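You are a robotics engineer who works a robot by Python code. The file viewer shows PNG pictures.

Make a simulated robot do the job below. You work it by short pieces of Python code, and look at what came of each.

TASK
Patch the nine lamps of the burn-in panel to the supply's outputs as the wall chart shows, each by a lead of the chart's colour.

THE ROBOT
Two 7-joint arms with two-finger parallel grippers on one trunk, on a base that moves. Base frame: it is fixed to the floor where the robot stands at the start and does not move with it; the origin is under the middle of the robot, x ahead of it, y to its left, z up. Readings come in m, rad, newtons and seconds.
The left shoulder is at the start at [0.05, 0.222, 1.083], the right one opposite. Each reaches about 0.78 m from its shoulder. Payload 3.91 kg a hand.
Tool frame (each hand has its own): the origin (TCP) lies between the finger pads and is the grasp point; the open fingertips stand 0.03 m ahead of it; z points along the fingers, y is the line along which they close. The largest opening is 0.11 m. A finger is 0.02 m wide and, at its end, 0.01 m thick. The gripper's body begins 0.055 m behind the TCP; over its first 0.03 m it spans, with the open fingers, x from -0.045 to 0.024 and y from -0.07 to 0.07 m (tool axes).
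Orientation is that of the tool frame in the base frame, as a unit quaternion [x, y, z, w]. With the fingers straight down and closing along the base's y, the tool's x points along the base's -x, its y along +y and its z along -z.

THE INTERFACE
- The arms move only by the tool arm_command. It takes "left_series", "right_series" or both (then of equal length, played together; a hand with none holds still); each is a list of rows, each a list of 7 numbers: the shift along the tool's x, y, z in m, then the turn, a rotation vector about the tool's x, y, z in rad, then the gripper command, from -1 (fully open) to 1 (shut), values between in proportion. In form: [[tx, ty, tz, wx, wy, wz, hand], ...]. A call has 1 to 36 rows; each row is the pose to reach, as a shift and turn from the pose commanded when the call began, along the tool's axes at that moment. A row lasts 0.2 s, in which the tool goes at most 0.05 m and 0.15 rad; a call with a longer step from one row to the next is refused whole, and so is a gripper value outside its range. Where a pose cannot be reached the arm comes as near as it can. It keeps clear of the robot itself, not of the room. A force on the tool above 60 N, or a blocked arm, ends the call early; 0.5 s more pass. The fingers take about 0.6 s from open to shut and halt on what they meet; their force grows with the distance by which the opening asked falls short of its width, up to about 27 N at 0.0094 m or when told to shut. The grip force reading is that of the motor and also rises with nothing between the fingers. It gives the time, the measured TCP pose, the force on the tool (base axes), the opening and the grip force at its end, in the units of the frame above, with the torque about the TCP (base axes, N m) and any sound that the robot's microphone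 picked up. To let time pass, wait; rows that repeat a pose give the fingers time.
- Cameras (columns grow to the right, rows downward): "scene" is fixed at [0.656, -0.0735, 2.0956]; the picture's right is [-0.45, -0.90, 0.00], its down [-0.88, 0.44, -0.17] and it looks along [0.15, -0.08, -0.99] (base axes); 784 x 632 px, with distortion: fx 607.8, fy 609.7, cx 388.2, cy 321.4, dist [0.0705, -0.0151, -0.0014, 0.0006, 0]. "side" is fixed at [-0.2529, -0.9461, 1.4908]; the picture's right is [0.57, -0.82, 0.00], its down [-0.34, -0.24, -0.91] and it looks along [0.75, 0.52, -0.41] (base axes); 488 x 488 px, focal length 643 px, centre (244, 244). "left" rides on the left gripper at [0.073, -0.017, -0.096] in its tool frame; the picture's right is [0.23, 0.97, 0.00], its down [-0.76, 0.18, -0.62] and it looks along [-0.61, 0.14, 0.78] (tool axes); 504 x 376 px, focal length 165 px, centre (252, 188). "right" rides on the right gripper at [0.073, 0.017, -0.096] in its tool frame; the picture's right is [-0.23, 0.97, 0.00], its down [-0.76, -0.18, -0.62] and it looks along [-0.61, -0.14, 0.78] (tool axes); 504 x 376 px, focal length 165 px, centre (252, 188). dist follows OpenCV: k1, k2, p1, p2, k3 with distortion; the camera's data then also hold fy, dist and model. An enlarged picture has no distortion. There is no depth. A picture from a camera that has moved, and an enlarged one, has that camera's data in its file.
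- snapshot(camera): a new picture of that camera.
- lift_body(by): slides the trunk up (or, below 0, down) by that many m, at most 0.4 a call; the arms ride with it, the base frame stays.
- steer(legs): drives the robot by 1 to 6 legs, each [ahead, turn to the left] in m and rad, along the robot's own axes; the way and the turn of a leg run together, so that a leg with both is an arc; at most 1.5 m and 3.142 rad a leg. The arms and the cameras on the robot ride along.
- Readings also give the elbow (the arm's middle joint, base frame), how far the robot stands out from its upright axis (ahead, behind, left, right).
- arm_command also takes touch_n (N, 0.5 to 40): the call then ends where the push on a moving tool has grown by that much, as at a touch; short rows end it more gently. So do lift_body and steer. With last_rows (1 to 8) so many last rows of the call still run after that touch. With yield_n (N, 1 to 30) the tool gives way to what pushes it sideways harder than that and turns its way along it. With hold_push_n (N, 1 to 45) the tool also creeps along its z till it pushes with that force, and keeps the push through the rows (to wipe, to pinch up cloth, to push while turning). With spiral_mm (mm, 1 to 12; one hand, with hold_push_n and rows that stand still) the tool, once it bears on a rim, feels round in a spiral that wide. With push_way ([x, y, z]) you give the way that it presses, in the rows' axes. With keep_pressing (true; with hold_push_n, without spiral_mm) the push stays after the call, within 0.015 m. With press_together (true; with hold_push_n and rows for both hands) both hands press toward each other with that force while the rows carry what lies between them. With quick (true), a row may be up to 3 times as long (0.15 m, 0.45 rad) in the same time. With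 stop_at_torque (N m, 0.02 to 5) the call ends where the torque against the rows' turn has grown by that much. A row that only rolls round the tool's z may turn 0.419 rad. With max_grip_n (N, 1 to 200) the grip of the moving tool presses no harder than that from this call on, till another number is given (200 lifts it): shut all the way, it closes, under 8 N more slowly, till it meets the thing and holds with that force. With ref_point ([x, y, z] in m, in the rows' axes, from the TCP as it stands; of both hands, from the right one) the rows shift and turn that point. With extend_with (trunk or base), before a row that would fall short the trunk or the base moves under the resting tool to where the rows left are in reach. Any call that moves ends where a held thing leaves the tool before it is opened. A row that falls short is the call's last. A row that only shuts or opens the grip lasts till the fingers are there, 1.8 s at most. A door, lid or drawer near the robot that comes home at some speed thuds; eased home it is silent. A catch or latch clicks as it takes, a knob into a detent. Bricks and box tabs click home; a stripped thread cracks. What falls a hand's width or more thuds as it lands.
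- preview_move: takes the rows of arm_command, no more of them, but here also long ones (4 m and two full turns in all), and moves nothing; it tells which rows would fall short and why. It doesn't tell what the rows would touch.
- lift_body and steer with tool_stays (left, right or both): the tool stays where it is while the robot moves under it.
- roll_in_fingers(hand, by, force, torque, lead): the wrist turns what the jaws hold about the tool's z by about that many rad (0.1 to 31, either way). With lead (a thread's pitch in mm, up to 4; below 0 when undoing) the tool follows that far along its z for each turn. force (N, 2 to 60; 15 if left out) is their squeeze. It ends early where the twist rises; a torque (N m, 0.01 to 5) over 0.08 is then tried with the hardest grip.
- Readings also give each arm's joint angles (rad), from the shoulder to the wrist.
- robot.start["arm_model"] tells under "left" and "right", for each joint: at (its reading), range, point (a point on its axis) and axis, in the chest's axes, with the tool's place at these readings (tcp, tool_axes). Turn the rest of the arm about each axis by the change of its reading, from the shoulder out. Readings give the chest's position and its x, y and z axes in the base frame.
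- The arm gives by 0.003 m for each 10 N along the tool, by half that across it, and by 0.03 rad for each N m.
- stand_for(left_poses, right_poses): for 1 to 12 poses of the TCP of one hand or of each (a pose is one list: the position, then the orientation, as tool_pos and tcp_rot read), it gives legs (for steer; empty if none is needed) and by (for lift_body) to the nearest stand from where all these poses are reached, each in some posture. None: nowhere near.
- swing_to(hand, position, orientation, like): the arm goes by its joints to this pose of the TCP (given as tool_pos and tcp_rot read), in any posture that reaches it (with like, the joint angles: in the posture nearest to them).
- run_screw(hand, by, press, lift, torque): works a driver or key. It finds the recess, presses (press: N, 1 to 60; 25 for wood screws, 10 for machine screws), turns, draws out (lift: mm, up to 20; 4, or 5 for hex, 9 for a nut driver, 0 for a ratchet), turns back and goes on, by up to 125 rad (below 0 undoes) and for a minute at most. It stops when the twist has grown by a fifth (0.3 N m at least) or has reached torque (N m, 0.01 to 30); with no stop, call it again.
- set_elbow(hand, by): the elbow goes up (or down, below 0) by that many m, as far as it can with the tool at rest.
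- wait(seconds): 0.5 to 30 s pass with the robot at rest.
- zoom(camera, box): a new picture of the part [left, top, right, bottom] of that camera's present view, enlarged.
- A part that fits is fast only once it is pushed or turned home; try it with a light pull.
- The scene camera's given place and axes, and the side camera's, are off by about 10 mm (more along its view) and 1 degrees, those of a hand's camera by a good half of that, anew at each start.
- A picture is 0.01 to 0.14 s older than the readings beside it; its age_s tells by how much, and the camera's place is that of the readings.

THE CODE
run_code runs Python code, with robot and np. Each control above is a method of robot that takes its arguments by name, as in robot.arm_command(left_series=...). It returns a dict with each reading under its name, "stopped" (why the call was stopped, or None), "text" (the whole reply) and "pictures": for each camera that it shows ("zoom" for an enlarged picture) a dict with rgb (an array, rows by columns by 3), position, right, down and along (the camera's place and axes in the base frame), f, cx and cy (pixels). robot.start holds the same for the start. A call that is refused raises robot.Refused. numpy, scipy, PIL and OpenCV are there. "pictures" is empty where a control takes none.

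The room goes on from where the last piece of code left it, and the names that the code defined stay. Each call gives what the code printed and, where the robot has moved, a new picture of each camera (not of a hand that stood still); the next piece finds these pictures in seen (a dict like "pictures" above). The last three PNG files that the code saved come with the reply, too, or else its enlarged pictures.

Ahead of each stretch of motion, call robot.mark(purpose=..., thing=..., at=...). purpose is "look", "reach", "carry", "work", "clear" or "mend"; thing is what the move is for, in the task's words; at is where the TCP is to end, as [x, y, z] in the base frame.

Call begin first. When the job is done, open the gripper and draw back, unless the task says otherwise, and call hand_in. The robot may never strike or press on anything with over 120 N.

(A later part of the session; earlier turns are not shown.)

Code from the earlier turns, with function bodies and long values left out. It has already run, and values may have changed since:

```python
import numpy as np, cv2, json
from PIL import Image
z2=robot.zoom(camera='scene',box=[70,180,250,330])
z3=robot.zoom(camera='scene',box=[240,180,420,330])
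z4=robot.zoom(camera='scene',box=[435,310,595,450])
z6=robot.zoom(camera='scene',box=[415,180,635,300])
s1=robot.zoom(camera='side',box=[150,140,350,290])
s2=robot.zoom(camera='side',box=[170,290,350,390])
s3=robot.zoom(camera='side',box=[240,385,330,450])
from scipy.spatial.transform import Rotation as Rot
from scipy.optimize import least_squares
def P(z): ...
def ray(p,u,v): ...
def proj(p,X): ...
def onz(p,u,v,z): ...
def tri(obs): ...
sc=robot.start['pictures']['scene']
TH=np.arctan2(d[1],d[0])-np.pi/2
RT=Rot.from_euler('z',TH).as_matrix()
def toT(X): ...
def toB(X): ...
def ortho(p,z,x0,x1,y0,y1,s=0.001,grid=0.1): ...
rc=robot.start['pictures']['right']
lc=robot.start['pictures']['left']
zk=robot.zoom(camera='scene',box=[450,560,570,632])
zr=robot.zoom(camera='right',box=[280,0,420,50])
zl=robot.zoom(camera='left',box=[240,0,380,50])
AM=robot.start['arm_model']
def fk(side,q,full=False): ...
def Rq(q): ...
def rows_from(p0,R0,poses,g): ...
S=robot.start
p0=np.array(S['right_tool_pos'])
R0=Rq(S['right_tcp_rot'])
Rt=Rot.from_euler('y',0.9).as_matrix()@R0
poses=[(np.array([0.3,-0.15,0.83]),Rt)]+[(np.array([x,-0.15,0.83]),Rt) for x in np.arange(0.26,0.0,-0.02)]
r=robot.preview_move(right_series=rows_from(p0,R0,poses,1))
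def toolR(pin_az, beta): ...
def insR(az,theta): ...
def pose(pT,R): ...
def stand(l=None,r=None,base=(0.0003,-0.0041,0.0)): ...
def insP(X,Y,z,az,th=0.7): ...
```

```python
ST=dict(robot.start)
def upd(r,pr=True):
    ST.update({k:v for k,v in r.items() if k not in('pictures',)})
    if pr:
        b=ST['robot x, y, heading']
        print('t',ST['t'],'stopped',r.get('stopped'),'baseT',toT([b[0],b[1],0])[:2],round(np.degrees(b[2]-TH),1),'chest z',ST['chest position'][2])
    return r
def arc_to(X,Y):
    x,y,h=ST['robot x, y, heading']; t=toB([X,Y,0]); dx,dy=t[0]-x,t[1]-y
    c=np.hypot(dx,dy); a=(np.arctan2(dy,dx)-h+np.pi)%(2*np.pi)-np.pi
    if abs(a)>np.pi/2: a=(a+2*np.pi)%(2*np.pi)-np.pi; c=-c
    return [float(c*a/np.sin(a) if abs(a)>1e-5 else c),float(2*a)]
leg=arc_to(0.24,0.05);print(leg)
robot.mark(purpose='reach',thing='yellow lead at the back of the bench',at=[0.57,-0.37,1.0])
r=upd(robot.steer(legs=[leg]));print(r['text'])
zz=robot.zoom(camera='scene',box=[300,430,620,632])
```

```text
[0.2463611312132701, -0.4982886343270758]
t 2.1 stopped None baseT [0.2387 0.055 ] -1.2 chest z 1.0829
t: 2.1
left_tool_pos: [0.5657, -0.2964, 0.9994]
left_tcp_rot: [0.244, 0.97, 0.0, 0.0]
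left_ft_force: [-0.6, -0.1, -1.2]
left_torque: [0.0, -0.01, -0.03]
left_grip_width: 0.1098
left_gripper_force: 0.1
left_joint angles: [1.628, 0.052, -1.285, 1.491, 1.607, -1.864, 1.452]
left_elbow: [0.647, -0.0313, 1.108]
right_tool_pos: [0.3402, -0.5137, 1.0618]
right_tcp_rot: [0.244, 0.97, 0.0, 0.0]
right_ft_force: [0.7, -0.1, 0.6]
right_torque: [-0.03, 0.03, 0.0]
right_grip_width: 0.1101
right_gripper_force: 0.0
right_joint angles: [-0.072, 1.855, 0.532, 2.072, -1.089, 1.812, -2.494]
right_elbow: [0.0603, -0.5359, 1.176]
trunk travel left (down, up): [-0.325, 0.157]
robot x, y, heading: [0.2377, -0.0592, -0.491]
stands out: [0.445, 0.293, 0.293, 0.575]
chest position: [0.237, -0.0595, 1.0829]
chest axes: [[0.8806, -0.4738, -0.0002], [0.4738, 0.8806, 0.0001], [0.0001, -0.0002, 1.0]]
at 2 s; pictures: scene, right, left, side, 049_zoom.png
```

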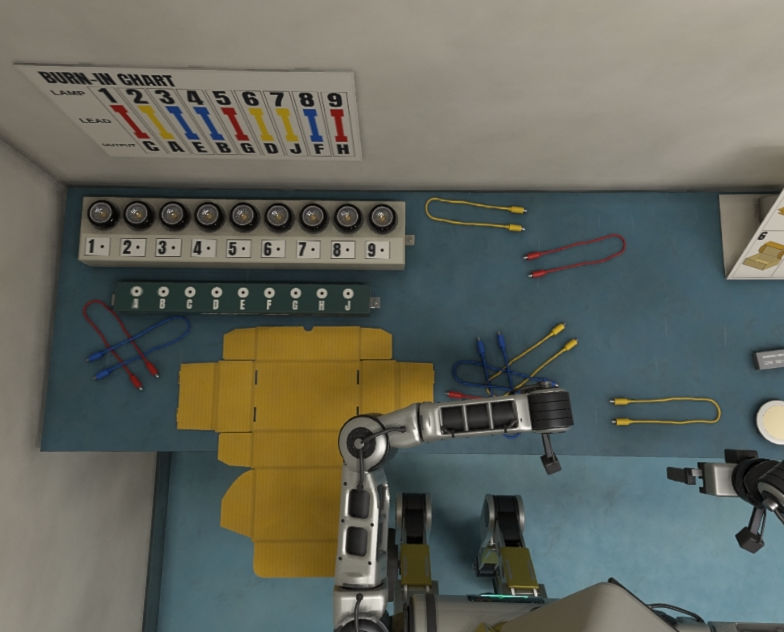

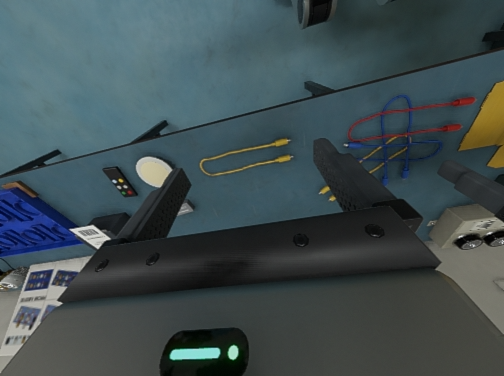

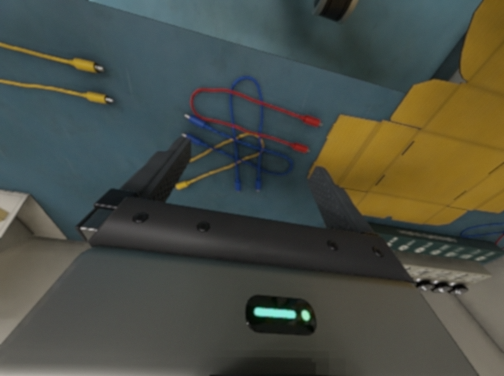

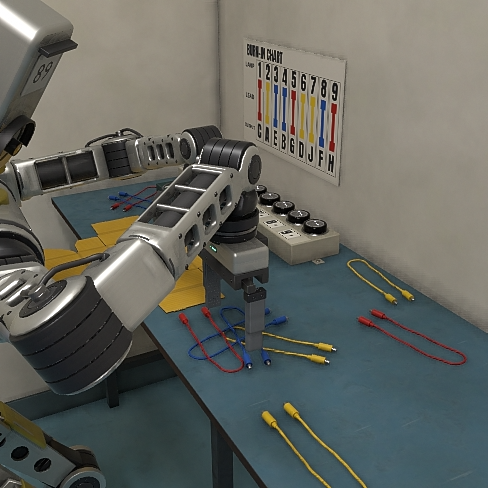

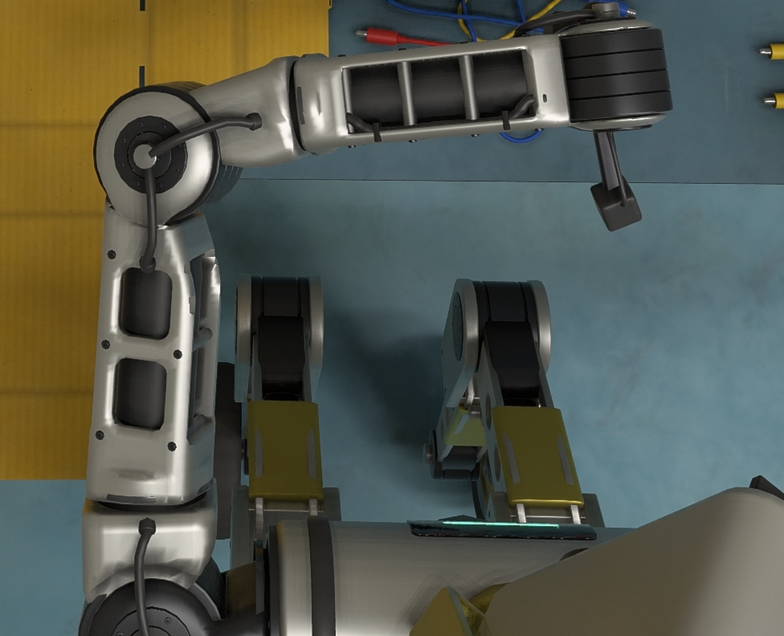

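```python
za=robot.zoom(camera='scene',box=[380,530,560,632]); Image.fromarray(P(za)['rgb']).save('a.png')
zb=robot.zoom(camera='side',box=[0,330,158,488]); Image.fromarray(P(zb)['rgb']).save('b.png')
zc=robot.zoom(camera='side',box=[0,0,240,300]); Image.fromarray(P(zc)['rgb']).save('c.png')
def inRob(X):
    x,y,h=ST['robot x, y, heading']; return Rot.from_euler('z',-h).apply(np.array(X)-[x,y,0])
sc2=seen['scene'];sd2=seen['side']
print('plate front outer',inRob(tri([(sc2,528,547),(sd2,47,448)])[0]))
for (u,v) in [(394,590),(395,610),(546,585),(536,587),(400,545),(432,545),(500,595),(412,597)]:
    print((u,v),[inRob(onz(sc2,u,v,z)) for z in (0.6,0.7,0.8,0.9,1.08)])
```

```text
plate front outer [ 0.1016 -0.1144  0.7244]
(394, 590) [array([0.0091, 0.1607, 0.6   ]), array([0.0336, 0.1623, 0.7   ]), array([0.0581, 0.1639, 0.8   ]), array([0.0826, 0.1655, 0.9   ]), array([0.1267, 0.1684, 1.08  ])]
(395, 610) [array([-0.0328,  0.1574,  0.6   ]), array([-0.0055,  0.1592,  0.7   ]), array([0.0218, 0.161 , 0.8   ]), array([0.0492, 0.1628, 0.9   ]), array([0.0983, 0.1661, 1.08  ])]
(546, 585) [array([ 0.0322, -0.1868,  0.6   ]), array([ 0.0552, -0.162 ,  0.7   ]), array([ 0.0781, -0.1372,  0.8   ]), array([ 0.1011, -0.1123,  0.9   ]), array([ 0.1424, -0.0676,  1.08  ])]
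(536, 587) [array([ 0.027, -0.164,  0.6  ]), array([ 0.0503, -0.1407,  0.7   ]), array([ 0.0736, -0.1174,  0.8   ]), array([ 0.097 , -0.0941,  0.9   ]), array([ 0.1389, -0.0521,  1.08  ])]
(400, 545) [array([0.1062, 0.1493, 0.6   ]), array([0.1243, 0.1517, 0.7   ]), array([0.1423, 0.1541, 0.8   ]), array([0.1603, 0.1564, 0.9   ]), array([0.1927, 0.1607, 1.08  ])]
(432, 545) [array([0.1086, 0.0748, 0.6   ]), array([0.1264, 0.0822, 0.7   ]), array([0.1443, 0.0895, 0.8   ]), array([0.1622, 0.0969, 0.9   ]), array([0.1943, 0.1101, 1.08  ])]
(500, 595) [array([ 0.0069, -0.0818,  0.6   ]), array([ 0.0315, -0.064 ,  0.7   ]), array([ 0.0562, -0.0462,  0.8   ]), array([ 0.0809, -0.0284,  0.9   ]), array([0.1252, 0.0037, 1.08  ])]
(412, 597) [array([-0.0044,  0.1191,  0.6   ]), array([0.021 , 0.1235, 0.7   ]), array([0.0464, 0.1279, 0.8   ]), array([0.0719, 0.1323, 0.9   ]), array([0.1176, 0.1402, 1.08  ])]
at 2 s; pictures: a.png, b.png, c.png
```

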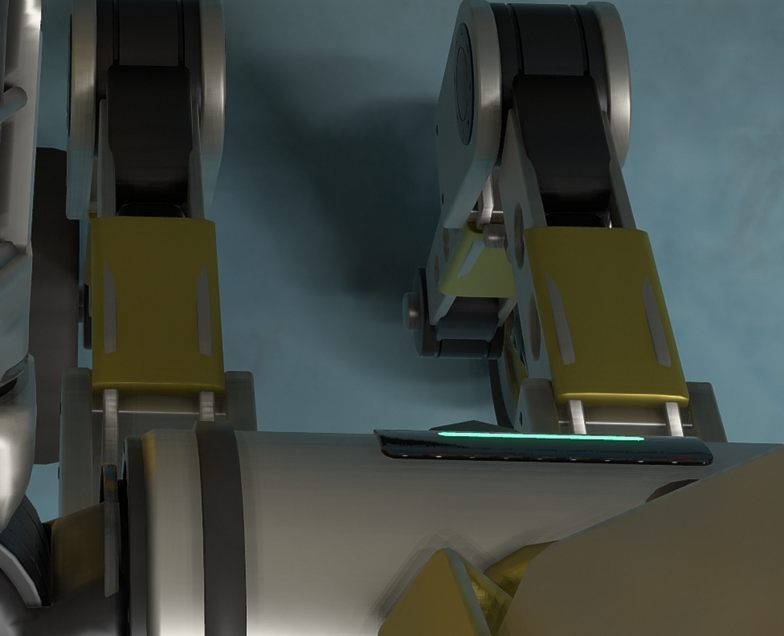

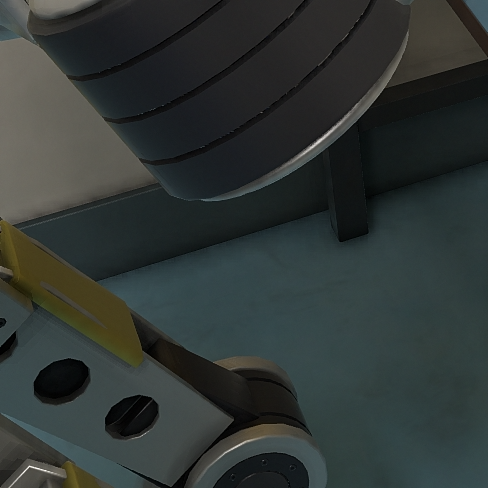

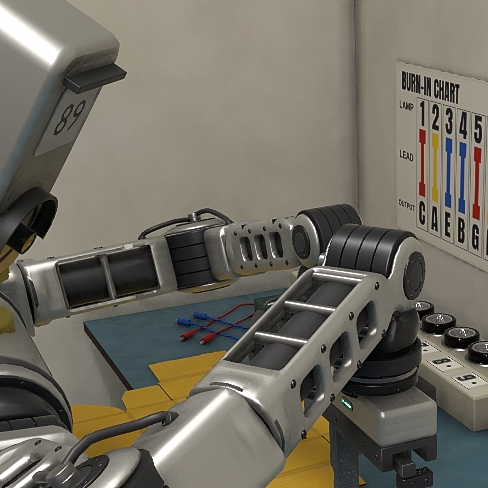

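```python
print('plate',inRob(tri([(P(za),650,230),(P(zb),138,363)])[0]),inRob(tri([(P(za),688,398),(P(zb),15,285)])[0]))
def mosaic(cam,box,scale=4):
    """virtual pinhole picture of a box of the camera's view, stitched from zooms (no motion)"""
    l,t,r_,b=box
    base=robot.snapshot(camera=cam)['pictures'][cam]
    H,W=base['rgb'].shape[:2]
    tw,thh=W/scale,H/scale
    out=np.zeros((int((b-t)*scale),int((r_-l)*scale),3),np.uint8)
    v=dict(base);v.pop('dist',None);v.pop('fy',None)
    v['f']=base['f']*scale;v['cx']=(base['cx']-l)*scale;v['cy']=(base['cy']-t)*scale
    nx=int(np.ceil((r_-l)/(tw*0.9)));ny=int(np.ceil((b-t)/(thh*0.9)))
    for j in range(ny):
        for i in range(nx):
            cx_=l+(i+.5)*(r_-l)/nx;cy_=t+(j+.5)*(b-t)/ny
            x0=min(max(cx_-tw/2,0),W-tw);y0=min(max(cy_-thh/2,0),H-thh)
            z=P(robot.zoom(camera=cam,box=[x0,y0,x0+tw,y0+thh]))
            s=v['f']/z['f']
            M=np.array([[s,0,v['cx']-s*z['cx']],[0,s,v['cy']-s*z['cy']]])
            im=cv2.warpAffine(z['rgb'],M,out.shape[1::-1],flags=cv2.INTER_CUBIC)
            mk=cv2.warpAffine(np.ones(z['rgb'].shape[:2],np.uint8),M,out.shape[1::-1],flags=cv2.INTER_NEAREST)
            mk=cv2.erode(mk,np.ones((5,5),np.uint8))>0
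            out[mk]=im[mk]
    v['rgb']=out;v['cam']=cam
    return v
mL1=mosaic('left',[50,30,400,240],4);Image.fromarray(mL1['rgb']).save('a.png')
mR1=mosaic('right',[140,70,504,260],4);Image.fromarray(mR1['rgb']).save('b.png')
for m in (mL1,mR1): print({a:(b if a!='rgb' else b.shape) for a,b in m.items()})
print(P(za).keys())
```

```text
plate [ 0.0992 -0.1161  0.7278] [ 0.0425 -0.1178  0.8023]
{'position': array([ 0.4928, -0.2738,  1.0949]), 'right': array([ 0.2607,  0.9654, -0.0013]), 'down': array([ 0.7554, -0.2032,  0.623 ]), 'along': array([ 0.6011, -0.1634, -0.7823]), 'f': 658.4, 'cx': 808.0, 'cy': 632.0, 'age_s': 0.104, 'rgb': (840, 1400, 3), 'cam': 'left'}
{'position': array([ 0.2826, -0.4649,  1.1578]), 'right': array([0.6609, 0.7505, 0.0001]), 'down': array([ 0.5881, -0.518 ,  0.6212]), 'along': array([ 0.4663, -0.4105, -0.7836]), 'f': 658.4, 'cx': 448.0, 'cy': 472.0, 'age_s': 0.11, 'rgb': (760, 1456, 3), 'cam': 'right'}
dict_keys(['position', 'right', 'down', 'along', 'f', 'cx', 'cy', 'age_s', 'rgb'])
at 2 s; pictures: a.png, b.png
```

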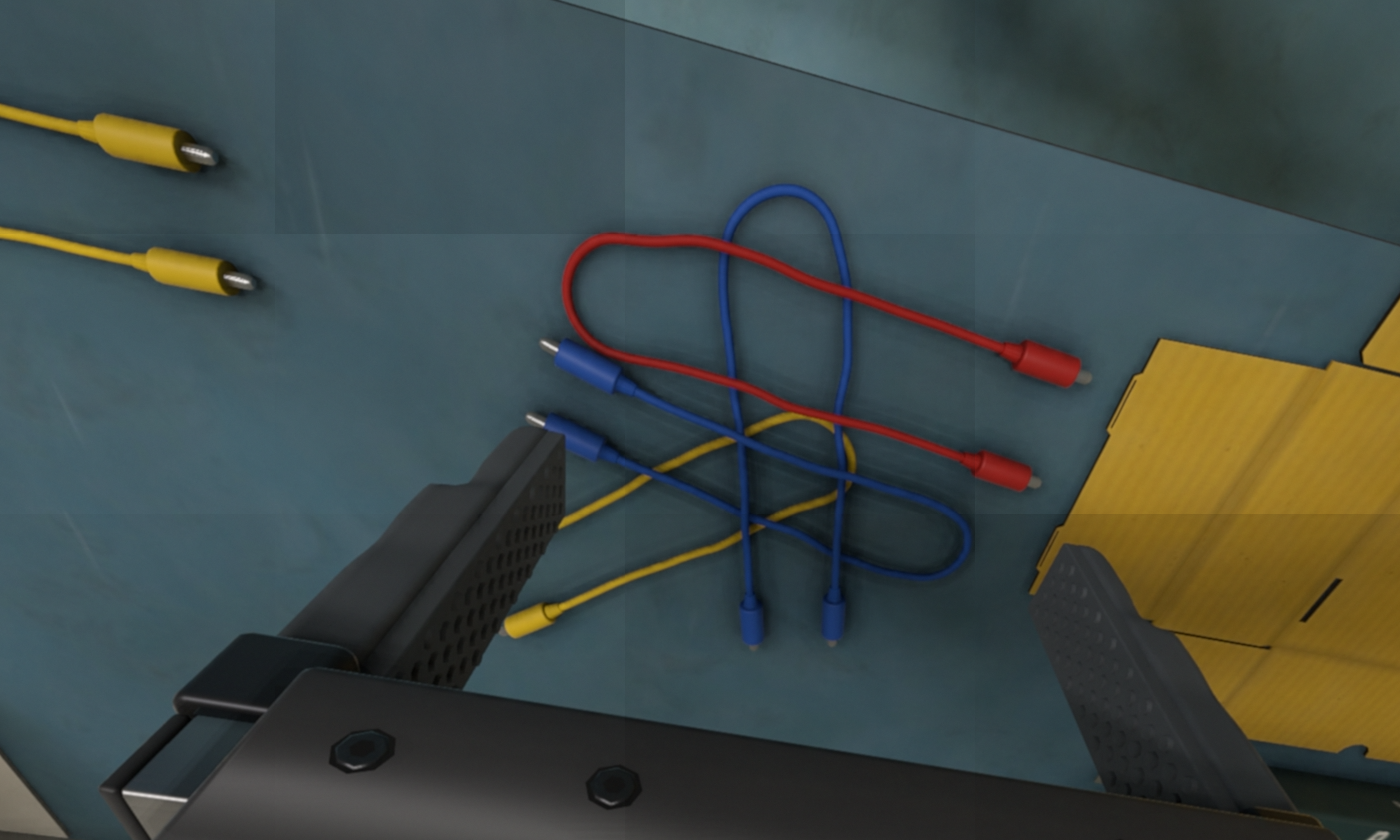

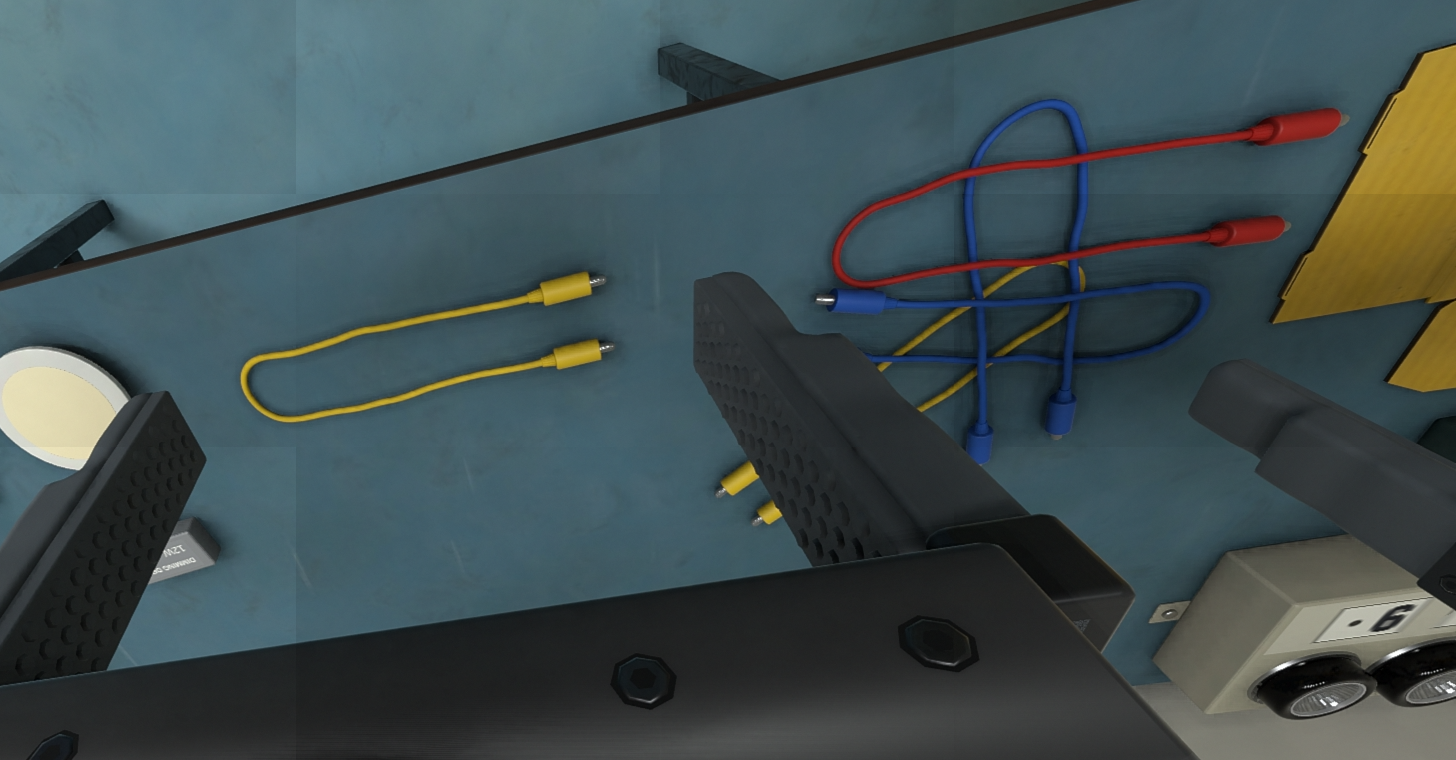

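```python
def camR(p): return np.stack([p['right'],p['down'],p['along']],1).astype(float)
def tool_pose(side): return np.array(ST[side+'_tool_pos'],float),Rq(ST[side+'_tcp_rot'])
for side,m in (('left',mL1),('right',mR1)):
    p,R=tool_pose(side)
    print(side,R.T@(m['position']-p),'\n',R.T@camR(m))
    for y in (-0.055,0.055):
        for x in (0.01,-0.01):
            print(x,y,proj(m,p+R@[x,y,0.03]))
def crop(m,pts,name,half=30,k=6,cols=5):
    tiles=[]
    for n,(u,v) in pts.items():
        M=np.array([[k,0,half*k-k*u],[0,k,half*k-k*v]],float)
        t=cv2.warpAffine(m['rgb'],M,(2*half*k,2*half*k),flags=cv2.INTER_CUBIC)
        t=np.clip(t.astype(float)*1.5,0,255).astype(np.uint8)
        c=half*k
        for a,b in (((c-25,c),(c-6,c)),((c+6,c),(c+25,c)),((c,c-25),(c,c-6)),((c,c+6),(c,c+25))): cv2.line(t,a,b,(0,255,0),1)
        cv2.putText(t,'%s %.0f,%.0f'%(n,u,v),(3,14),0,0.5,(255,255,255),1);tiles.append(t)
    while len(tiles)%cols: tiles.append(np.zeros_like(tiles[0]))
    Image.fromarray(np.vstack([np.hstack(tiles[i:i+cols]) for i in range(0,len(tiles),cols)])).save(name)
ptsL=dict(f1=(565,435),f2=(563,520),f3=(1062,545),f4=(1030,597),Y2a=(218,158),Y2b=(257,284),B1b=(540,343),B1a=(526,416),R2a=(1092,379),R2b=(1042,483),cb1=(1160,339),cb2=(1031,594),B2a=(833,646),B2b=(754,650))
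crop(mL1,ptsL,'a.png',25,5)
ptsR=dict(f1=(164,392),f2=(206,459),f3=(695,281),f4=(694,366),Y2a=(607,280),Y2b=(615,346),B1b=(813,299),Y3b=(715,494),Y3a=(753,524),cb1=(1422,53),cb2=(1272,323),s9=(1355,623),scr=(1169,613),R2a=(1349,117),R2b=(1291,225))
crop(mR1,ptsR,'b.png',25,5)
```

```text
left [ 0.0749 -0.0146 -0.0955] 
 [[ 0.2271 -0.7616 -0.6069]
 [ 0.9738  0.1784  0.1405]
 [ 0.0013 -0.623   0.7823]]
0.01 -0.055 [538.7428 452.5258]
-0.01 -0.055 [540.6693 537.28  ]
0.01 0.055 [1045.6387  559.034 ]
-0.01 0.055 [1008.802   627.4719]
right [ 0.0738  0.0157 -0.096 ] 
 [[-0.2271 -0.7632 -0.605 ]
 [ 0.9739 -0.1781 -0.141 ]
 [-0.0001 -0.6212  0.7836]]
0.01 -0.055 [204.875 396.228]
-0.01 -0.055 [242.0881 465.0145]
0.01 0.055 [711.3371 289.4679]
-0.01 0.055 [709.9781 374.6442]
at 2 s; pictures: a.png, b.png
```

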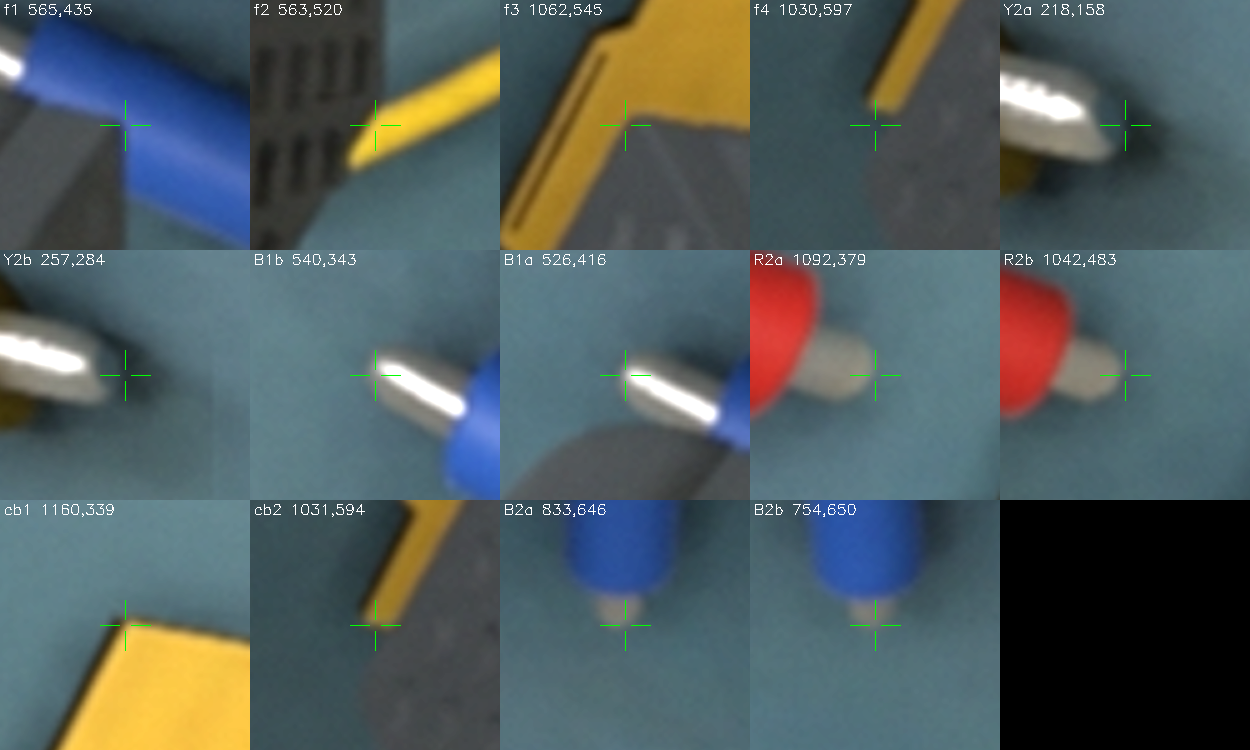

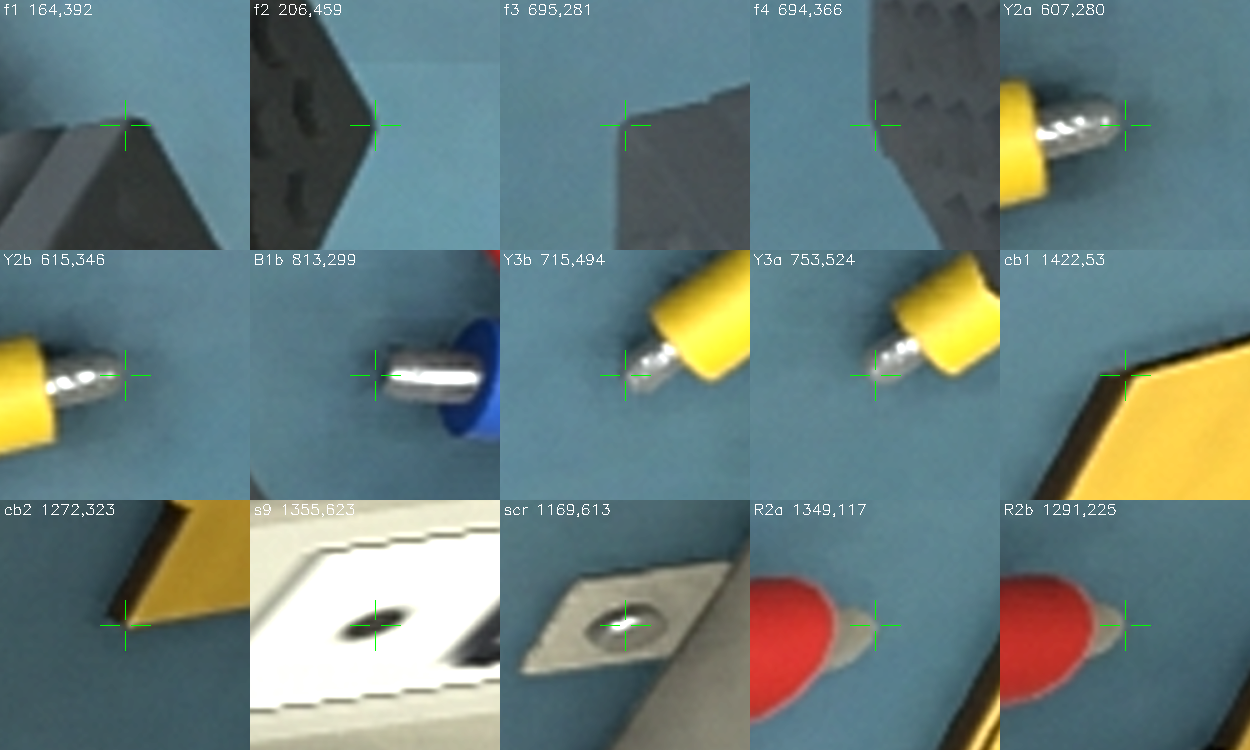

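```python
from scipy.spatial import ConvexHull
from scipy.ndimage import map_coordinates,gaussian_filter
def colourness(rgb,col):
    f=rgb.astype(np.float32)+4; s=f.sum(-1); r,g,b=f[...,0]/s,f[...,1]/s,f[...,2]/s
    if col=='red': return np.clip((r-g-0.05)/0.35,0,1)
    if col=='blue': return np.clip((b-g-0.08)/0.17,0,1)
    if col=='yellow': return np.clip((np.minimum(r,g)-b+0.0)/0.25,0,1)
PR,PL=0.007,0.024
def plug_contour(p,c,a,r=None,L=None,n=60):
    r=r or PR;L=L or PL
    a=a/np.linalg.norm(a);e1=np.cross(a,[0.3,0.2,1.]);e1/=np.linalg.norm(e1);e2=np.cross(a,e1)
    t=np.linspace(0,2*np.pi,48,endpoint=False);circ=np.outer(np.cos(t),e1)+np.outer(np.sin(t),e2)
    loc=np.vstack([np.c_[np.cos(t),np.sin(t),np.full(48,s)] for s in(-.5,.5)])
    X=c+r*(loc[:,:1]*e1+loc[:,1:2]*e2)+L*loc[:,2:]*a
    uv=proj(p,X);h=ConvexHull(uv).vertices
    q=uv[h];l=loc[h];q2=np.roll(q,-1,0);l2=np.roll(l,-1,0)
    seg=np.linalg.norm(q2-q,axis=1);cs=np.r_[0,np.cumsum(seg)]
    ss=(np.arange(n)+.5)/n*cs[-1];i=np.searchsorted(cs,ss)-1;w=((ss-cs[i])/seg[i])[:,None]
    tang=(q2-q)[i]/seg[i][:,None];nor=np.c_[tang[:,1],-tang[:,0]]
    return l[i]*(1-w)+l2[i]*w,q[i]*(1-w)+q2[i]*w,nor
def plug_pts(loc,c,a,r,L):
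    a=a/np.linalg.norm(a);e1=np.cross(a,[0.3,0.2,1.]);e1/=np.linalg.norm(e1);e2=np.cross(a,e1)
    return c+r*(loc[:,:1]*e1+loc[:,1:2]*e2)+L*loc[:,2:]*a
def fit_plug(pics,col,par0,model,iters=(0.004,0.003,0.002,0.001,0.001),prior=None,edge='colour'):
    """model(par)->(centre,axis,r,L); edge fit of the plug body in one or more pictures"""
    par=np.array(par0,float)
    if edge=='colour': ims=[gaussian_filter(colourness(p['rgb'],col),0.7) for p in pics]
    else: ims=[gaussian_filter(p['rgb'][...,1].astype(np.float32)/60,0.8) for p in pics]
    for rng in iters:
        c,a,r,L=model(par);data=[]
        for p,im in zip(pics,ims):
            mpp=((c-p['position'])@p['along'])/p['f']
            loc,q,nor=plug_contour(p,c,a,r,L,80)
            s=np.linspace(-1,1,41)*max(rng/mpp,2.5)
            S=q[:,None]+nor[:,None]*s[None,:,None]
            val=map_coordinates(im,[S[...,1],S[...,0]],order=1,mode='nearest')
            g=np.maximum(-np.gradient(val,axis=1),0)
            k=g.argmax(1);g2=np.where((np.abs(np.arange(41)[None]-k[:,None])<=6)&(g>0.5*g.max(1,keepdims=True)),g,0)+1e-9
            off=(g2*s).sum(1)/g2.sum(1);ok=(val.max(1)-val.min(1)>0.35)&(k>0)&(k<40)&(g.max(1)>0.02)
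            data.append((p,loc[ok],(q+nor*off[:,None])[ok],nor[ok],mpp))
        def res(x):
            c,a,r,L=model(x)
            o=[((proj(p,plug_pts(loc,c,a,r,L))-q)*nor).sum(1)*mpp*1000 for p,loc,q,nor,mpp in data]
            if prior is not None: o.append((x-np.array(par0))/np.array(prior))
            return np.concatenate(o)
        sol=least_squares(res,par,loss='cauchy',f_scale=max(rng*150,0.25),x_scale=0.001);par=sol.x
    rr=res(par)
    return par,dict(n=[len(d[1]) for d in data],inl=int((np.abs(rr)<0.4).sum()),med=round(float(np.median(np.abs(rr))),2))
def lying(z,free=False):
    def m(x):
        return toB([x[0],x[1],z]),toB([np.cos(x[2]),np.sin(x[2]),0]),(x[3] if free else PR),(x[4] if free else PL)
    return m
def guess(p,uc,vc,ut,vt,z):
    c=toT(onz(p,uc,vc,z));t=toT(onz(p,ut,vt,z));return [c[0],c[1],np.arctan2(t[1]-c[1],t[0]-c[0])]
def draw_plug(im,p,c,a,r=None,L=None,k=1,o=(0,0)):
    _,q,_=plug_contour(p,c,a,r,L,60)
    for u,v in (q-o)*k: cv2.circle(im,(int(round(u)),int(round(v))),1,(0,255,0),-1)
im=P(z4)['rgb'].copy();G={}
for n,col,pt in [('R2a','red',(123,494,76,491)),('R2b','red',(121,385,73,380)),('B1a','blue',(547,330,589,342)),('B1b','blue',(536,402,577,415)),('B2a','blue',(238,167,229,123)),('B2b','blue',(331,140,320,96)),('Y3a','yellow',(587,87,622,62)),('Y3b','yellow',(645,158,679,133))]:
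    m=lying(0.812,True);x,info=fit_plug([P(z4)],col,guess(P(z4),*pt,0.812)+[PR,PL],m);print(n,x,info);draw_plug(im,P(z4),*m(x));G[n]=(col,x[:3])
Image.fromarray(im).save('a.png')
```

```text
R2a [0.6352 0.0927 1.4765 0.0061 0.0246] {'n': [72], 'inl': 67, 'med': 0.1}
R2b [0.6847 0.0932 1.4356 0.0061 0.0248] {'n': [72], 'inl': 70, 'med': 0.07}
B1a [ 0.7119 -0.1029 -1.8489  0.0061  0.0245] {'n': [73], 'inl': 72, 'med': 0.06}
B1b [ 0.6781 -0.0962 -1.8292  0.0062  0.0249] {'n': [72], 'inl': 62, 'med': 0.12}
B2a [0.7859 0.0371 0.2122 0.0061 0.0255] {'n': [73], 'inl': 70, 'med': 0.08}
B2b [ 0.7991 -0.0063  0.2305  0.0062  0.0257] {'n': [73], 'inl': 69, 'med': 0.05}
Y3a [ 0.8255 -0.1266 -0.9156  0.0067  0.025 ] {'n': [73], 'inl': 69, 'med': 0.07}
Y3b [ 0.7925 -0.1517 -0.9244  0.0067  0.025 ] {'n': [73], 'inl': 67, 'med': 0.1}
at 2 s; pictures: a.png
```

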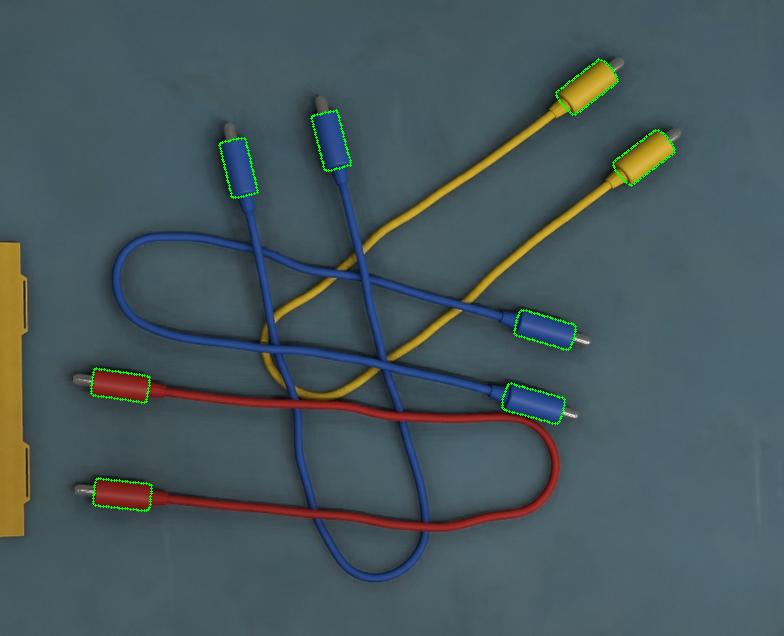

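```python
PR,PL=0.0063,0.025
OBS=[]   # (cam, picture, name, u, v, sigma_px)
def addobs(cam,p,name,u,v,s=1.0): OBS.append((cam,{k:v_ for k,v_ in p.items() if k!='rgb'},name,float(u),float(v),s))
def addplug(cam,p,n,col,pt,s=1.0,z=0.812):
    m=lying(z);x,info=fit_plug([p],col,guess(p,*pt,z),m);u,v=proj(p,m(x)[0]);print(cam,n,x,info);addobs(cam,p,n,u,v,s);return x
for n,(col,x) in G.items(): addobs('scene',P(z4),n,*proj(P(z4),toB([x[0],x[1],0.812])),0.7)
z7=robot.zoom(camera='scene',box=[600,360,735,465])
p=P(z7);c=proj(p,onz(sc,620,422,0.812));t=proj(p,onz(sc,611,422,0.812));addplug('scene',p,'Y2a','yellow',(*c,*t),0.7)
c=proj(p,onz(sc,620,401,0.812));t=proj(p,onz(sc,611,401,0.812));addplug('scene',p,'Y2b','yellow',(*c,*t),0.7)
for n,col,pt in [('Y1a','yellow',(360,274,394,278)),('Y1b','yellow',(367,210,401,213)),('R1a','red',(443,438,407,446)),('R1b','red',(423,374,388,381))]: addplug('scene',P(z6),n,col,pt,0.7)
for n,col,pt in [('Y2a','yellow',(143,143,218,158)),('Y2b','yellow',(190,272,257,284)),('R2a','red',(1048,364,1092,379)),('R2b','red',(1002,471,1042,483)),('B1b','blue',(588,366,540,343)),('B2a','blue',(833,619,833,646)),('B2b','blue',(752,624,754,650))]: addplug('left',mL1,n,col,pt,1.0)
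for n,col,pt in [('Y2a','yellow',(565,289,607,280)),('Y2b','yellow',(576,354,615,346)),('R2a','red',(1303,126,1349,117)),('R2b','red',(1253,231,1291,225)),('B1b','blue',(858,301,813,299)),('B2a','blue',(1060,415,1057,440))]: addplug('right',mR1,n,col,pt,1.0)
for n,col,pt in [('Y3a','yellow',(421,264,453,272)),('Y3b','yellow',(402,296,435,305)),('B1a','blue',(261,294,268,313)),('B1b','blue',(210,298,218,322)),('B2a','blue',(254,169,275,162)),('B2b','blue',(298,191,319,185)),('R2a','red',(35,185,29,171)),('R2b','red',(97,167,90,155))]: addplug('side',P(s2),n,col,pt,1.0)
for n,col,pt in [('Y2a','yellow',(159,253,122,210)),('Y2b','yellow',(278,205,240,165))]: addplug('side',P(s3),n,col,pt,1.5)
mS=mosaic('side',[170,150,430,345],5);Image.fromarray(mS['rgb']).save('a.png')
zcb=robot.zoom(camera='scene',box=[370,340,500,445]);Image.fromarray(P(zcb)['rgb']).save('b.png')
```

```text
scene Y2a [ 0.634  -0.2497  1.5929] {'n': [67], 'inl': 46, 'med': 0.26}
scene Y2b [ 0.6752 -0.2484  1.5915] {'n': [67], 'inl': 55, 'med': 0.26}
scene Y1a [ 1.0489 -0.0424 -1.7306] {'n': [71], 'inl': 35, 'med': 0.41}
scene Y1b [ 1.0892 -0.0478 -1.6978] {'n': [70], 'inl': 38, 'med': 0.27}
scene R1a [ 0.9461 -0.0892  1.8169] {'n': [67], 'inl': 51, 'med': 0.14}
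scene R1b [ 0.9859 -0.0789  1.8169] {'n': [67], 'inl': 54, 'med': 0.15}
left Y2a [ 0.6196 -0.2429  1.5783] {'n': [63], 'inl': 54, 'med': 0.18}
left Y2b [ 0.6598 -0.2419  1.5784] {'n': [65], 'inl': 55, 'med': 0.17}
left R2a [0.6244 0.0918 1.4352] {'n': [64], 'inl': 41, 'med': 0.24}
left R2b [0.6731 0.0917 1.4357] {'n': [66], 'inl': 42, 'med': 0.24}
left B1b [ 0.6644 -0.0928 -1.8927] {'n': [73], 'inl': 56, 'med': 0.2}
left B2a [0.769  0.0357 0.2177] {'n': [68], 'inl': 44, 'med': 0.3}
left B2b [ 0.7813 -0.0065  0.1884] {'n': [65], 'inl': 42, 'med': 0.26}
right Y2a [ 0.6193 -0.2595  1.5832] {'n': [69], 'inl': 42, 'med': 0.19}
right Y2b [ 0.6611 -0.2588  1.5843] {'n': [71], 'inl': 63, 'med': 0.25}
right R2a [0.6259 0.0855 1.4603] {'n': [76], 'inl': 67, 'med': 0.21}
right R2b [0.6763 0.0855 1.4436] {'n': [72], 'inl': 54, 'med': 0.23}
right B1b [ 0.6668 -0.1052 -1.8827] {'n': [68], 'inl': 64, 'med': 0.14}
right B2a [0.7775 0.0279 0.182 ] {'n': [72], 'inl': 42, 'med': 0.28}
side Y3a [ 0.8192 -0.1244 -0.8985] {'n': [73], 'inl': 37, 'med': 0.35}
side Y3b [ 0.7845 -0.1509 -0.9406] {'n': [72], 'inl': 35, 'med': 0.45}
side B1a [ 0.7025 -0.1029 -1.8416] {'n': [67], 'inl': 52, 'med': 0.19}
side B1b [ 0.668  -0.0958 -1.8544] {'n': [64], 'inl': 50, 'med': 0.17}
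side B2a [0.7784 0.0421 0.1551] {'n': [73], 'inl': 71, 'med': 0.13}
side B2b [ 0.7925 -0.0012  0.1132] {'n': [75], 'inl': 62, 'med': 0.18}
side R2a [0.6233 0.0968 1.4761] {'n': [76], 'inl': 54, 'med': 0.23}
side R2b [0.6745 0.0981 1.4561] {'n': [76], 'inl': 49, 'med': 0.28}
side Y2a [ 0.6229 -0.2527  1.6131] {'n': [73], 'inl': 54, 'med': 0.15}
side Y2b [ 0.6652 -0.251   1.6065] {'n': [73], 'inl': 67, 'med': 0.17}
at 2 s; pictures: a.png, b.png
```

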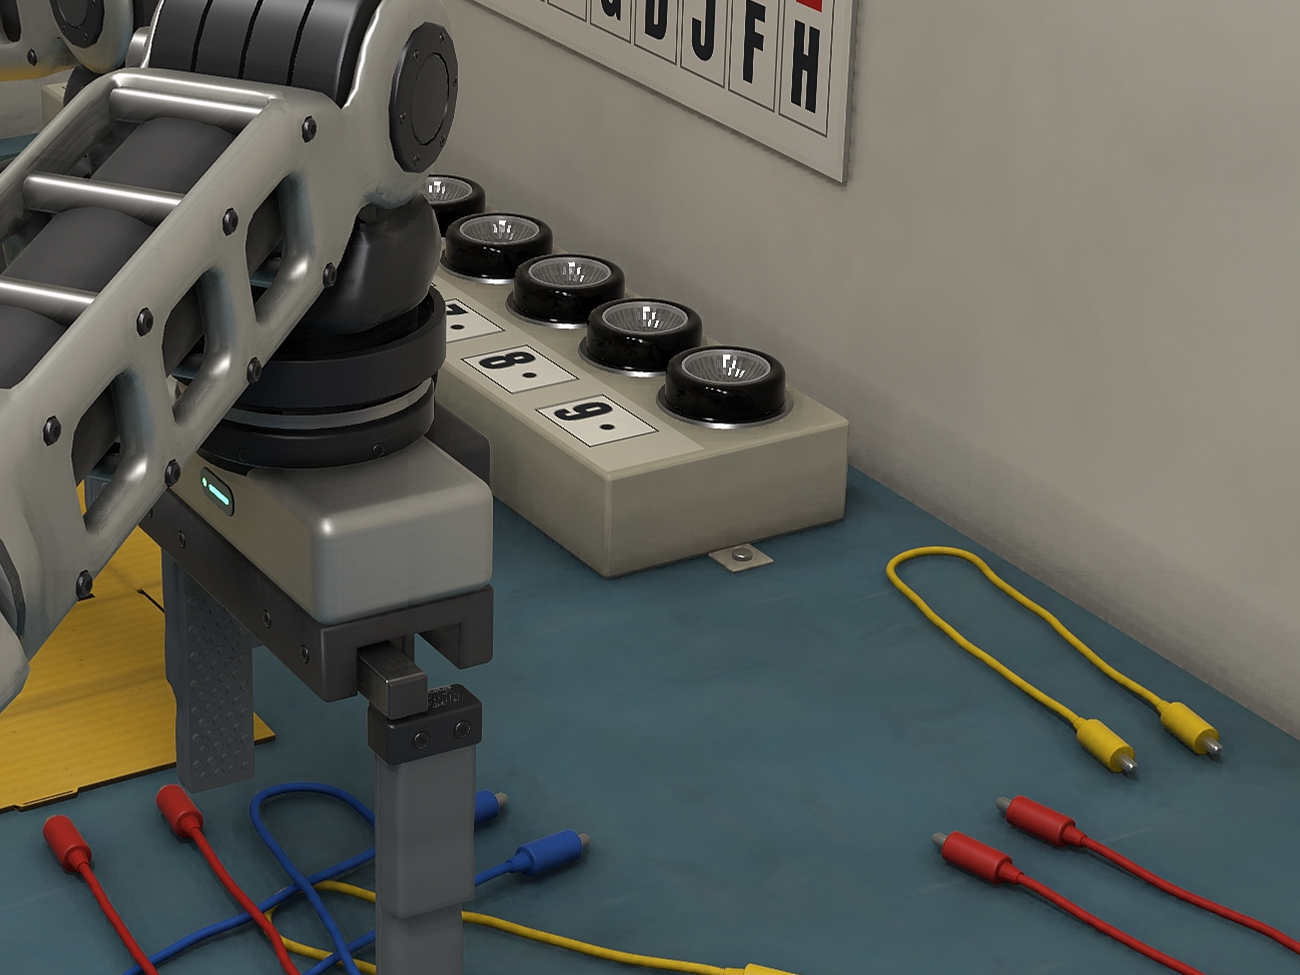

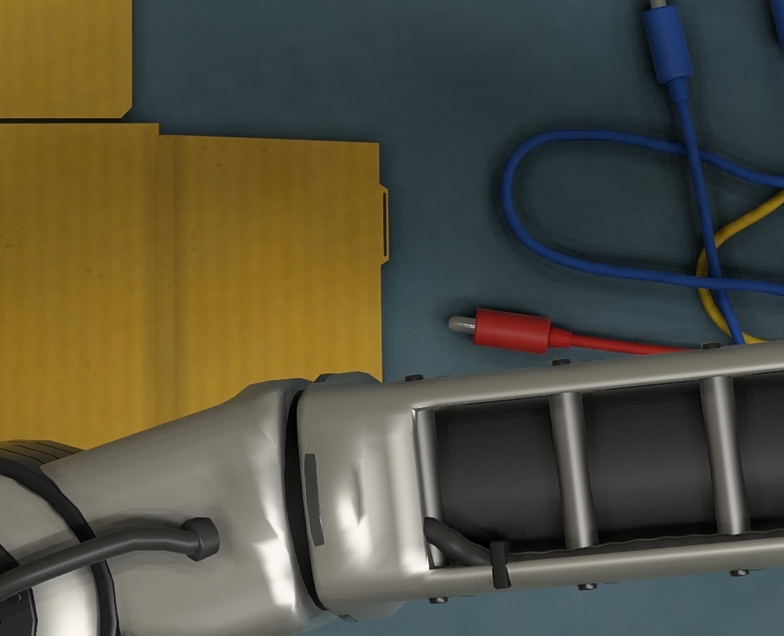

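```python
def blob(p,u,v,rad):
    g=p['rgb'].astype(np.float32).mean(-1)
    for _ in range(3):
        yy,xx=np.mgrid[int(v-rad-1):int(v+rad+2),int(u-rad-1):int(u+rad+2)]
        w=g[yy,xx];m=((xx-u)**2+(yy-v)**2<=rad**2);hi=np.percentile(w[m],80);lo=w[m].min()
        ww=np.clip((hi-w)/(hi-lo)-0.25,0,0.5)*m
        u,v=(ww*xx).sum()/ww.sum(),(ww*yy).sum()/ww.sum()
    return u,v
for n,(u,v) in {'1':(149,285),'2':(296,286),'3':(444,287),'4':(591,288),'5':(739,289),'A':(290,472),'B':(401,473),'C':(513,473),'D':(625,474),'E':(737,475)}.items(): addobs('scene',P(z2),n,*blob(P(z2),u,v,14),0.4)
for n,(u,v) in {'6':(171,292),'7':(318,293),'8':(466,294),'9':(613,296),'F':(133,477),'G':(245,478),'H':(356,479),'J':(468,480)}.items(): addobs('scene',P(z3),n,*blob(P(z3),u,v,14),0.4)
for n,(u,v) in {'7':(458,327),'8':(530,375),'9':(607,427)}.items(): addobs('side',mS,n,*blob(mS,u,v,10),0.6)
for n,(u,v) in {'J':(229,300),'H':(204,281),'G':(180,263),'F':(157,246),'E':(136,230),'D':(116,214),'C':(96,199),'B':(77,185),'A':(58,171),'1':(103,129)}.items(): addobs('side',P(s1),n,*blob(P(s1),u,v,4.5),0.8)
addobs('right',mR1,'9',1354.5,623,1);addobs('right',mR1,'scr',1169,613,1.5);addobs('side',mS,'scr',741,553,1.5);addobs('scene',P(z3),'scr',732,251,1)
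addobs('scene',P(zcb),'cb2',379,143,1);addobs('left',mL1,'cb2',1029.5,594,1.5);addobs('right',mR1,'cb2',1272.5,323.5,1);addobs('side',mS,'cb2',275,736,1.5)
addobs('scene',P(z4),'cb1',24,535.5,1);addobs('left',mL1,'cb1',1160.5,338,1);addobs('right',mR1,'cb1',1423,53.5,1)
for n,col,pt in [('Y1a','yellow',(1106,745,1135,770)),('Y1b','yellow',(1190,728,1220,752)),('R1a','red',(976,857,934,838)),('R1b','red',(1040,820,998,802))]: addplug('side',mS,n,col,pt,1.0)
# points on the robot: (cam, picture, hand pose, tool-frame template, u, v, sigma)
ROB=[]
def addrob(cam,p,side,loc,u,v,s): ROB.append((cam,{k:v_ for k,v_ in p.items() if k!='rgb'},tool_pose(side),loc,u,v,s))
for loc,(u,v) in {(1,-.055):(565.5,434),(-1,-.055):(564,515),(1,.055):(1062,543),(-1,.055):(1028,609)}.items(): addrob('left',mL1,'left',loc,u,v,2.5)
for loc,(u,v) in {(1,-.055):(166,390),(-1,-.055):(206.5,459),(1,.055):(694,280),(-1,.055):(693,366)}.items(): addrob('right',mR1,'right',loc,u,v,2.5)
addrob('side',mS,'left',(1,.055),193,792,3);addrob('side',mS,'left',(-1,.055),254,779,3)
CAMS=['scene','side','left','right']
CORR={c:np.zeros(6) for c in CAMS}
def cor(p,cam=None,d=None):
    cam=cam or p['cam'];d=CORR[cam] if d is None else d
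    R=camR(p);q=dict(p);q['position']=np.array(p['position'])+R@d[:3]
    R2=R@Rot.from_rotvec(d[3:]).as_matrix();q['right'],q['down'],q['along']=R2.T;return q
LAMP=list('123456789');OUT=list('ABCDEFGHJ')
def BA(verbose=True):
    global CORR,PT,ZP,FING
    names=sorted({o[2] for o in OBS}-set(LAMP)-set(OUT))
    isplug=lambda n:n[0] in 'RYB' and len(n)>=3
    keys=[]
    for o in OBS+ROB:
        if o[0] in('left','right'):
            k=(o[0],*np.round(o[1]['position'],2))
            if k not in keys: keys.append(k)
    x0=[np.concatenate([CORR[c] for c in CAMS]),np.zeros(6*len(keys))]
    init=[]
    for n in names:
        o=[o for o in OBS if o[2]==n][0];init.append(onz(o[1],o[3],o[4],0.812))
    x0+=[np.ravel(init),[0.98,0.825,0,-0.072,0.868, 0.89,0.756,0,-0.055,0.85, 0.812,0.01,0.03]]
    x0=np.concatenate(x0);nk=24+6*len(keys)
    def unpack(x):
        pts={n:x[nk+3*i:nk+3*i+3] for i,n in enumerate(names)};e=x[-13:]
        for i in range(9):
            pts[LAMP[i]]=toB([e[0]+i*e[2],e[1]+i*e[3],e[4]]);pts[OUT[i]]=toB([e[5]+i*e[7],e[6]+i*e[8],e[9]])
        return pts,e
    def res(x,det=False):
        pts,e=unpack(x);out=[];cache={}
        def cam(c,p,own=False):
            key=(c,id(p),own)
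            d=x[6*CAMS.index(c):][:6]
            if c in('left','right') and not own:
                i=keys.index((c,*np.round(p['position'],2)));d=d+x[24+6*i:30+6*i]
            return cor(p,c,d)
        for c,p,n,u,v,s in OBS: out.append((proj(cam(c,p),pts[n])-[u,v])/s)
        for c,p,(tp,tR),loc,u,v,s in ROB:
            X=tp+tR@([loc[0]*e[11],loc[1],e[12]] if len(loc)==2 else loc)
            out.append((proj(cam(c,p),X)-[u,v])/s)
        if det: return out
        for i,c in enumerate(CAMS): out.append(x[6*i:6*i+6]/(np.array([.008,.008,.015,.012,.012,.012]) if i<2 else np.array([.005,.005,.007,.008,.008,.008])))
        out.append(x[24:nk]/np.tile([.0008]*3+[.0015]*3,len(keys)))
        out.append([(pts[n][2]-e[10])/0.0004 for n in names if isplug(n)])
        out.append([(e[11]-0.01)/0.0005,(e[12]-0.03)/0.001])
        return np.concatenate(out)
    sol=least_squares(res,x0,loss='soft_l1',f_scale=2,x_scale=0.001)
    x=sol.x;PT,e=unpack(x);ZP=e[10];FING=e[11:]
    CORR={c:x[6*i:6*i+6] for i,c in enumerate(CAMS)}
    cov=np.linalg.inv(sol.jac.T@sol.jac);sd_=np.sqrt(np.diag(cov))
    if verbose:
        for c in CAMS: print(c,CORR[c])
        print('rows',e,'\nsd',sd_[-13:]);print('pic noise',np.abs(x[24:nk].reshape(-1,6)).max(0))
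        d=res(x,True)
        print('worst',[(o[0],o[2] if isinstance(o[2],str) else o[3],np.round(r_,1).tolist()) for o,r_ in zip(OBS+ROB,d) if np.abs(r_).max()>2.2],'rms',np.sqrt(np.mean(np.square(d))))
BA()
for n in sorted(PT):
    if len(n)>1: print(n,toT(PT[n]))
```

```text
side Y1a [ 1.0497 -0.0376 -1.6959] {'n': [68], 'inl': 61, 'med': 0.25}
side Y1b [ 1.0922 -0.0422 -1.6783] {'n': [67], 'inl': 54, 'med': 0.21}
side R1a [ 0.9434 -0.0856  1.8223] {'n': [73], 'inl': 71, 'med': 0.07}
side R1b [ 0.9845 -0.0749  1.8201] {'n': [74], 'inl': 72, 'med': 0.1}
scene [ 0.0024  0.0116 -0.0135  0.0052 -0.002   0.0079]
side [-0.0026  0.0011  0.0095 -0.0037  0.0061  0.0099]
left [-0.0049  0.0047 -0.004   0.001   0.0052 -0.    ]
right [ 0.0049  0.0017  0.0061  0.0061  0.0071 -0.0043]
rows [ 0.9852  0.8368 -0.0006 -0.0737  0.8568  0.8938  0.7671 -0.0005 -0.0559  0.8383  0.8084  0.0097  0.0301] 
sd [0.0035 0.0043 0.0002 0.0003 0.0021 0.0031 0.0039 0.0002 0.0002 0.0023 0.002  0.0002 0.001 ]
pic noise [0.0001 0.0001 0.0001 0.0002 0.0002 0.0001]
worst [('left', 'B2a', [0.1, 2.4]), ('left', 'B2b', [-0.1, 2.8]), ('side', 'J', [0.9, 4.1]), ('side', 'A', [1.3, 2.6]), ('side', '1', [0.8, 5.3]), ('left', (1, 0.055), [-2.3, -0.5]), ('left', (-1, 0.055), [-3.0, -0.6]), ('side', (1, 0.055), [-29.5, -88.8]), ('side', (-1, 0.055), [-34.0, -87.9])] rms 9.77289566967986
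B1a [ 0.7036 -0.1055  0.8083]
B1b [ 0.6694 -0.0984  0.8084]
B2a [0.7793 0.0353 0.8083]
B2b [ 0.7922 -0.0085  0.8084]
R1a [ 0.9406 -0.0936  0.8085]
R1b [ 0.9811 -0.0836  0.8084]
R2a [0.6276 0.0928 0.8084]
R2b [0.6778 0.0928 0.8084]
Y1a [ 1.0455 -0.0475  0.8083]
Y1b [ 1.0865 -0.0533  0.8084]
Y2a [ 0.6236 -0.2531  0.8083]
Y2b [ 0.6653 -0.2521  0.8083]
Y3a [ 0.8181 -0.1303  0.8085]
Y3b [ 0.7845 -0.1554  0.8084]
cb1 [0.6088 0.138  0.8043]
cb2 [0.7442 0.1382 0.8046]
scr [1.0195 0.1861 0.8053]
at 2 s; pictures: none, as the robot has not moved
```

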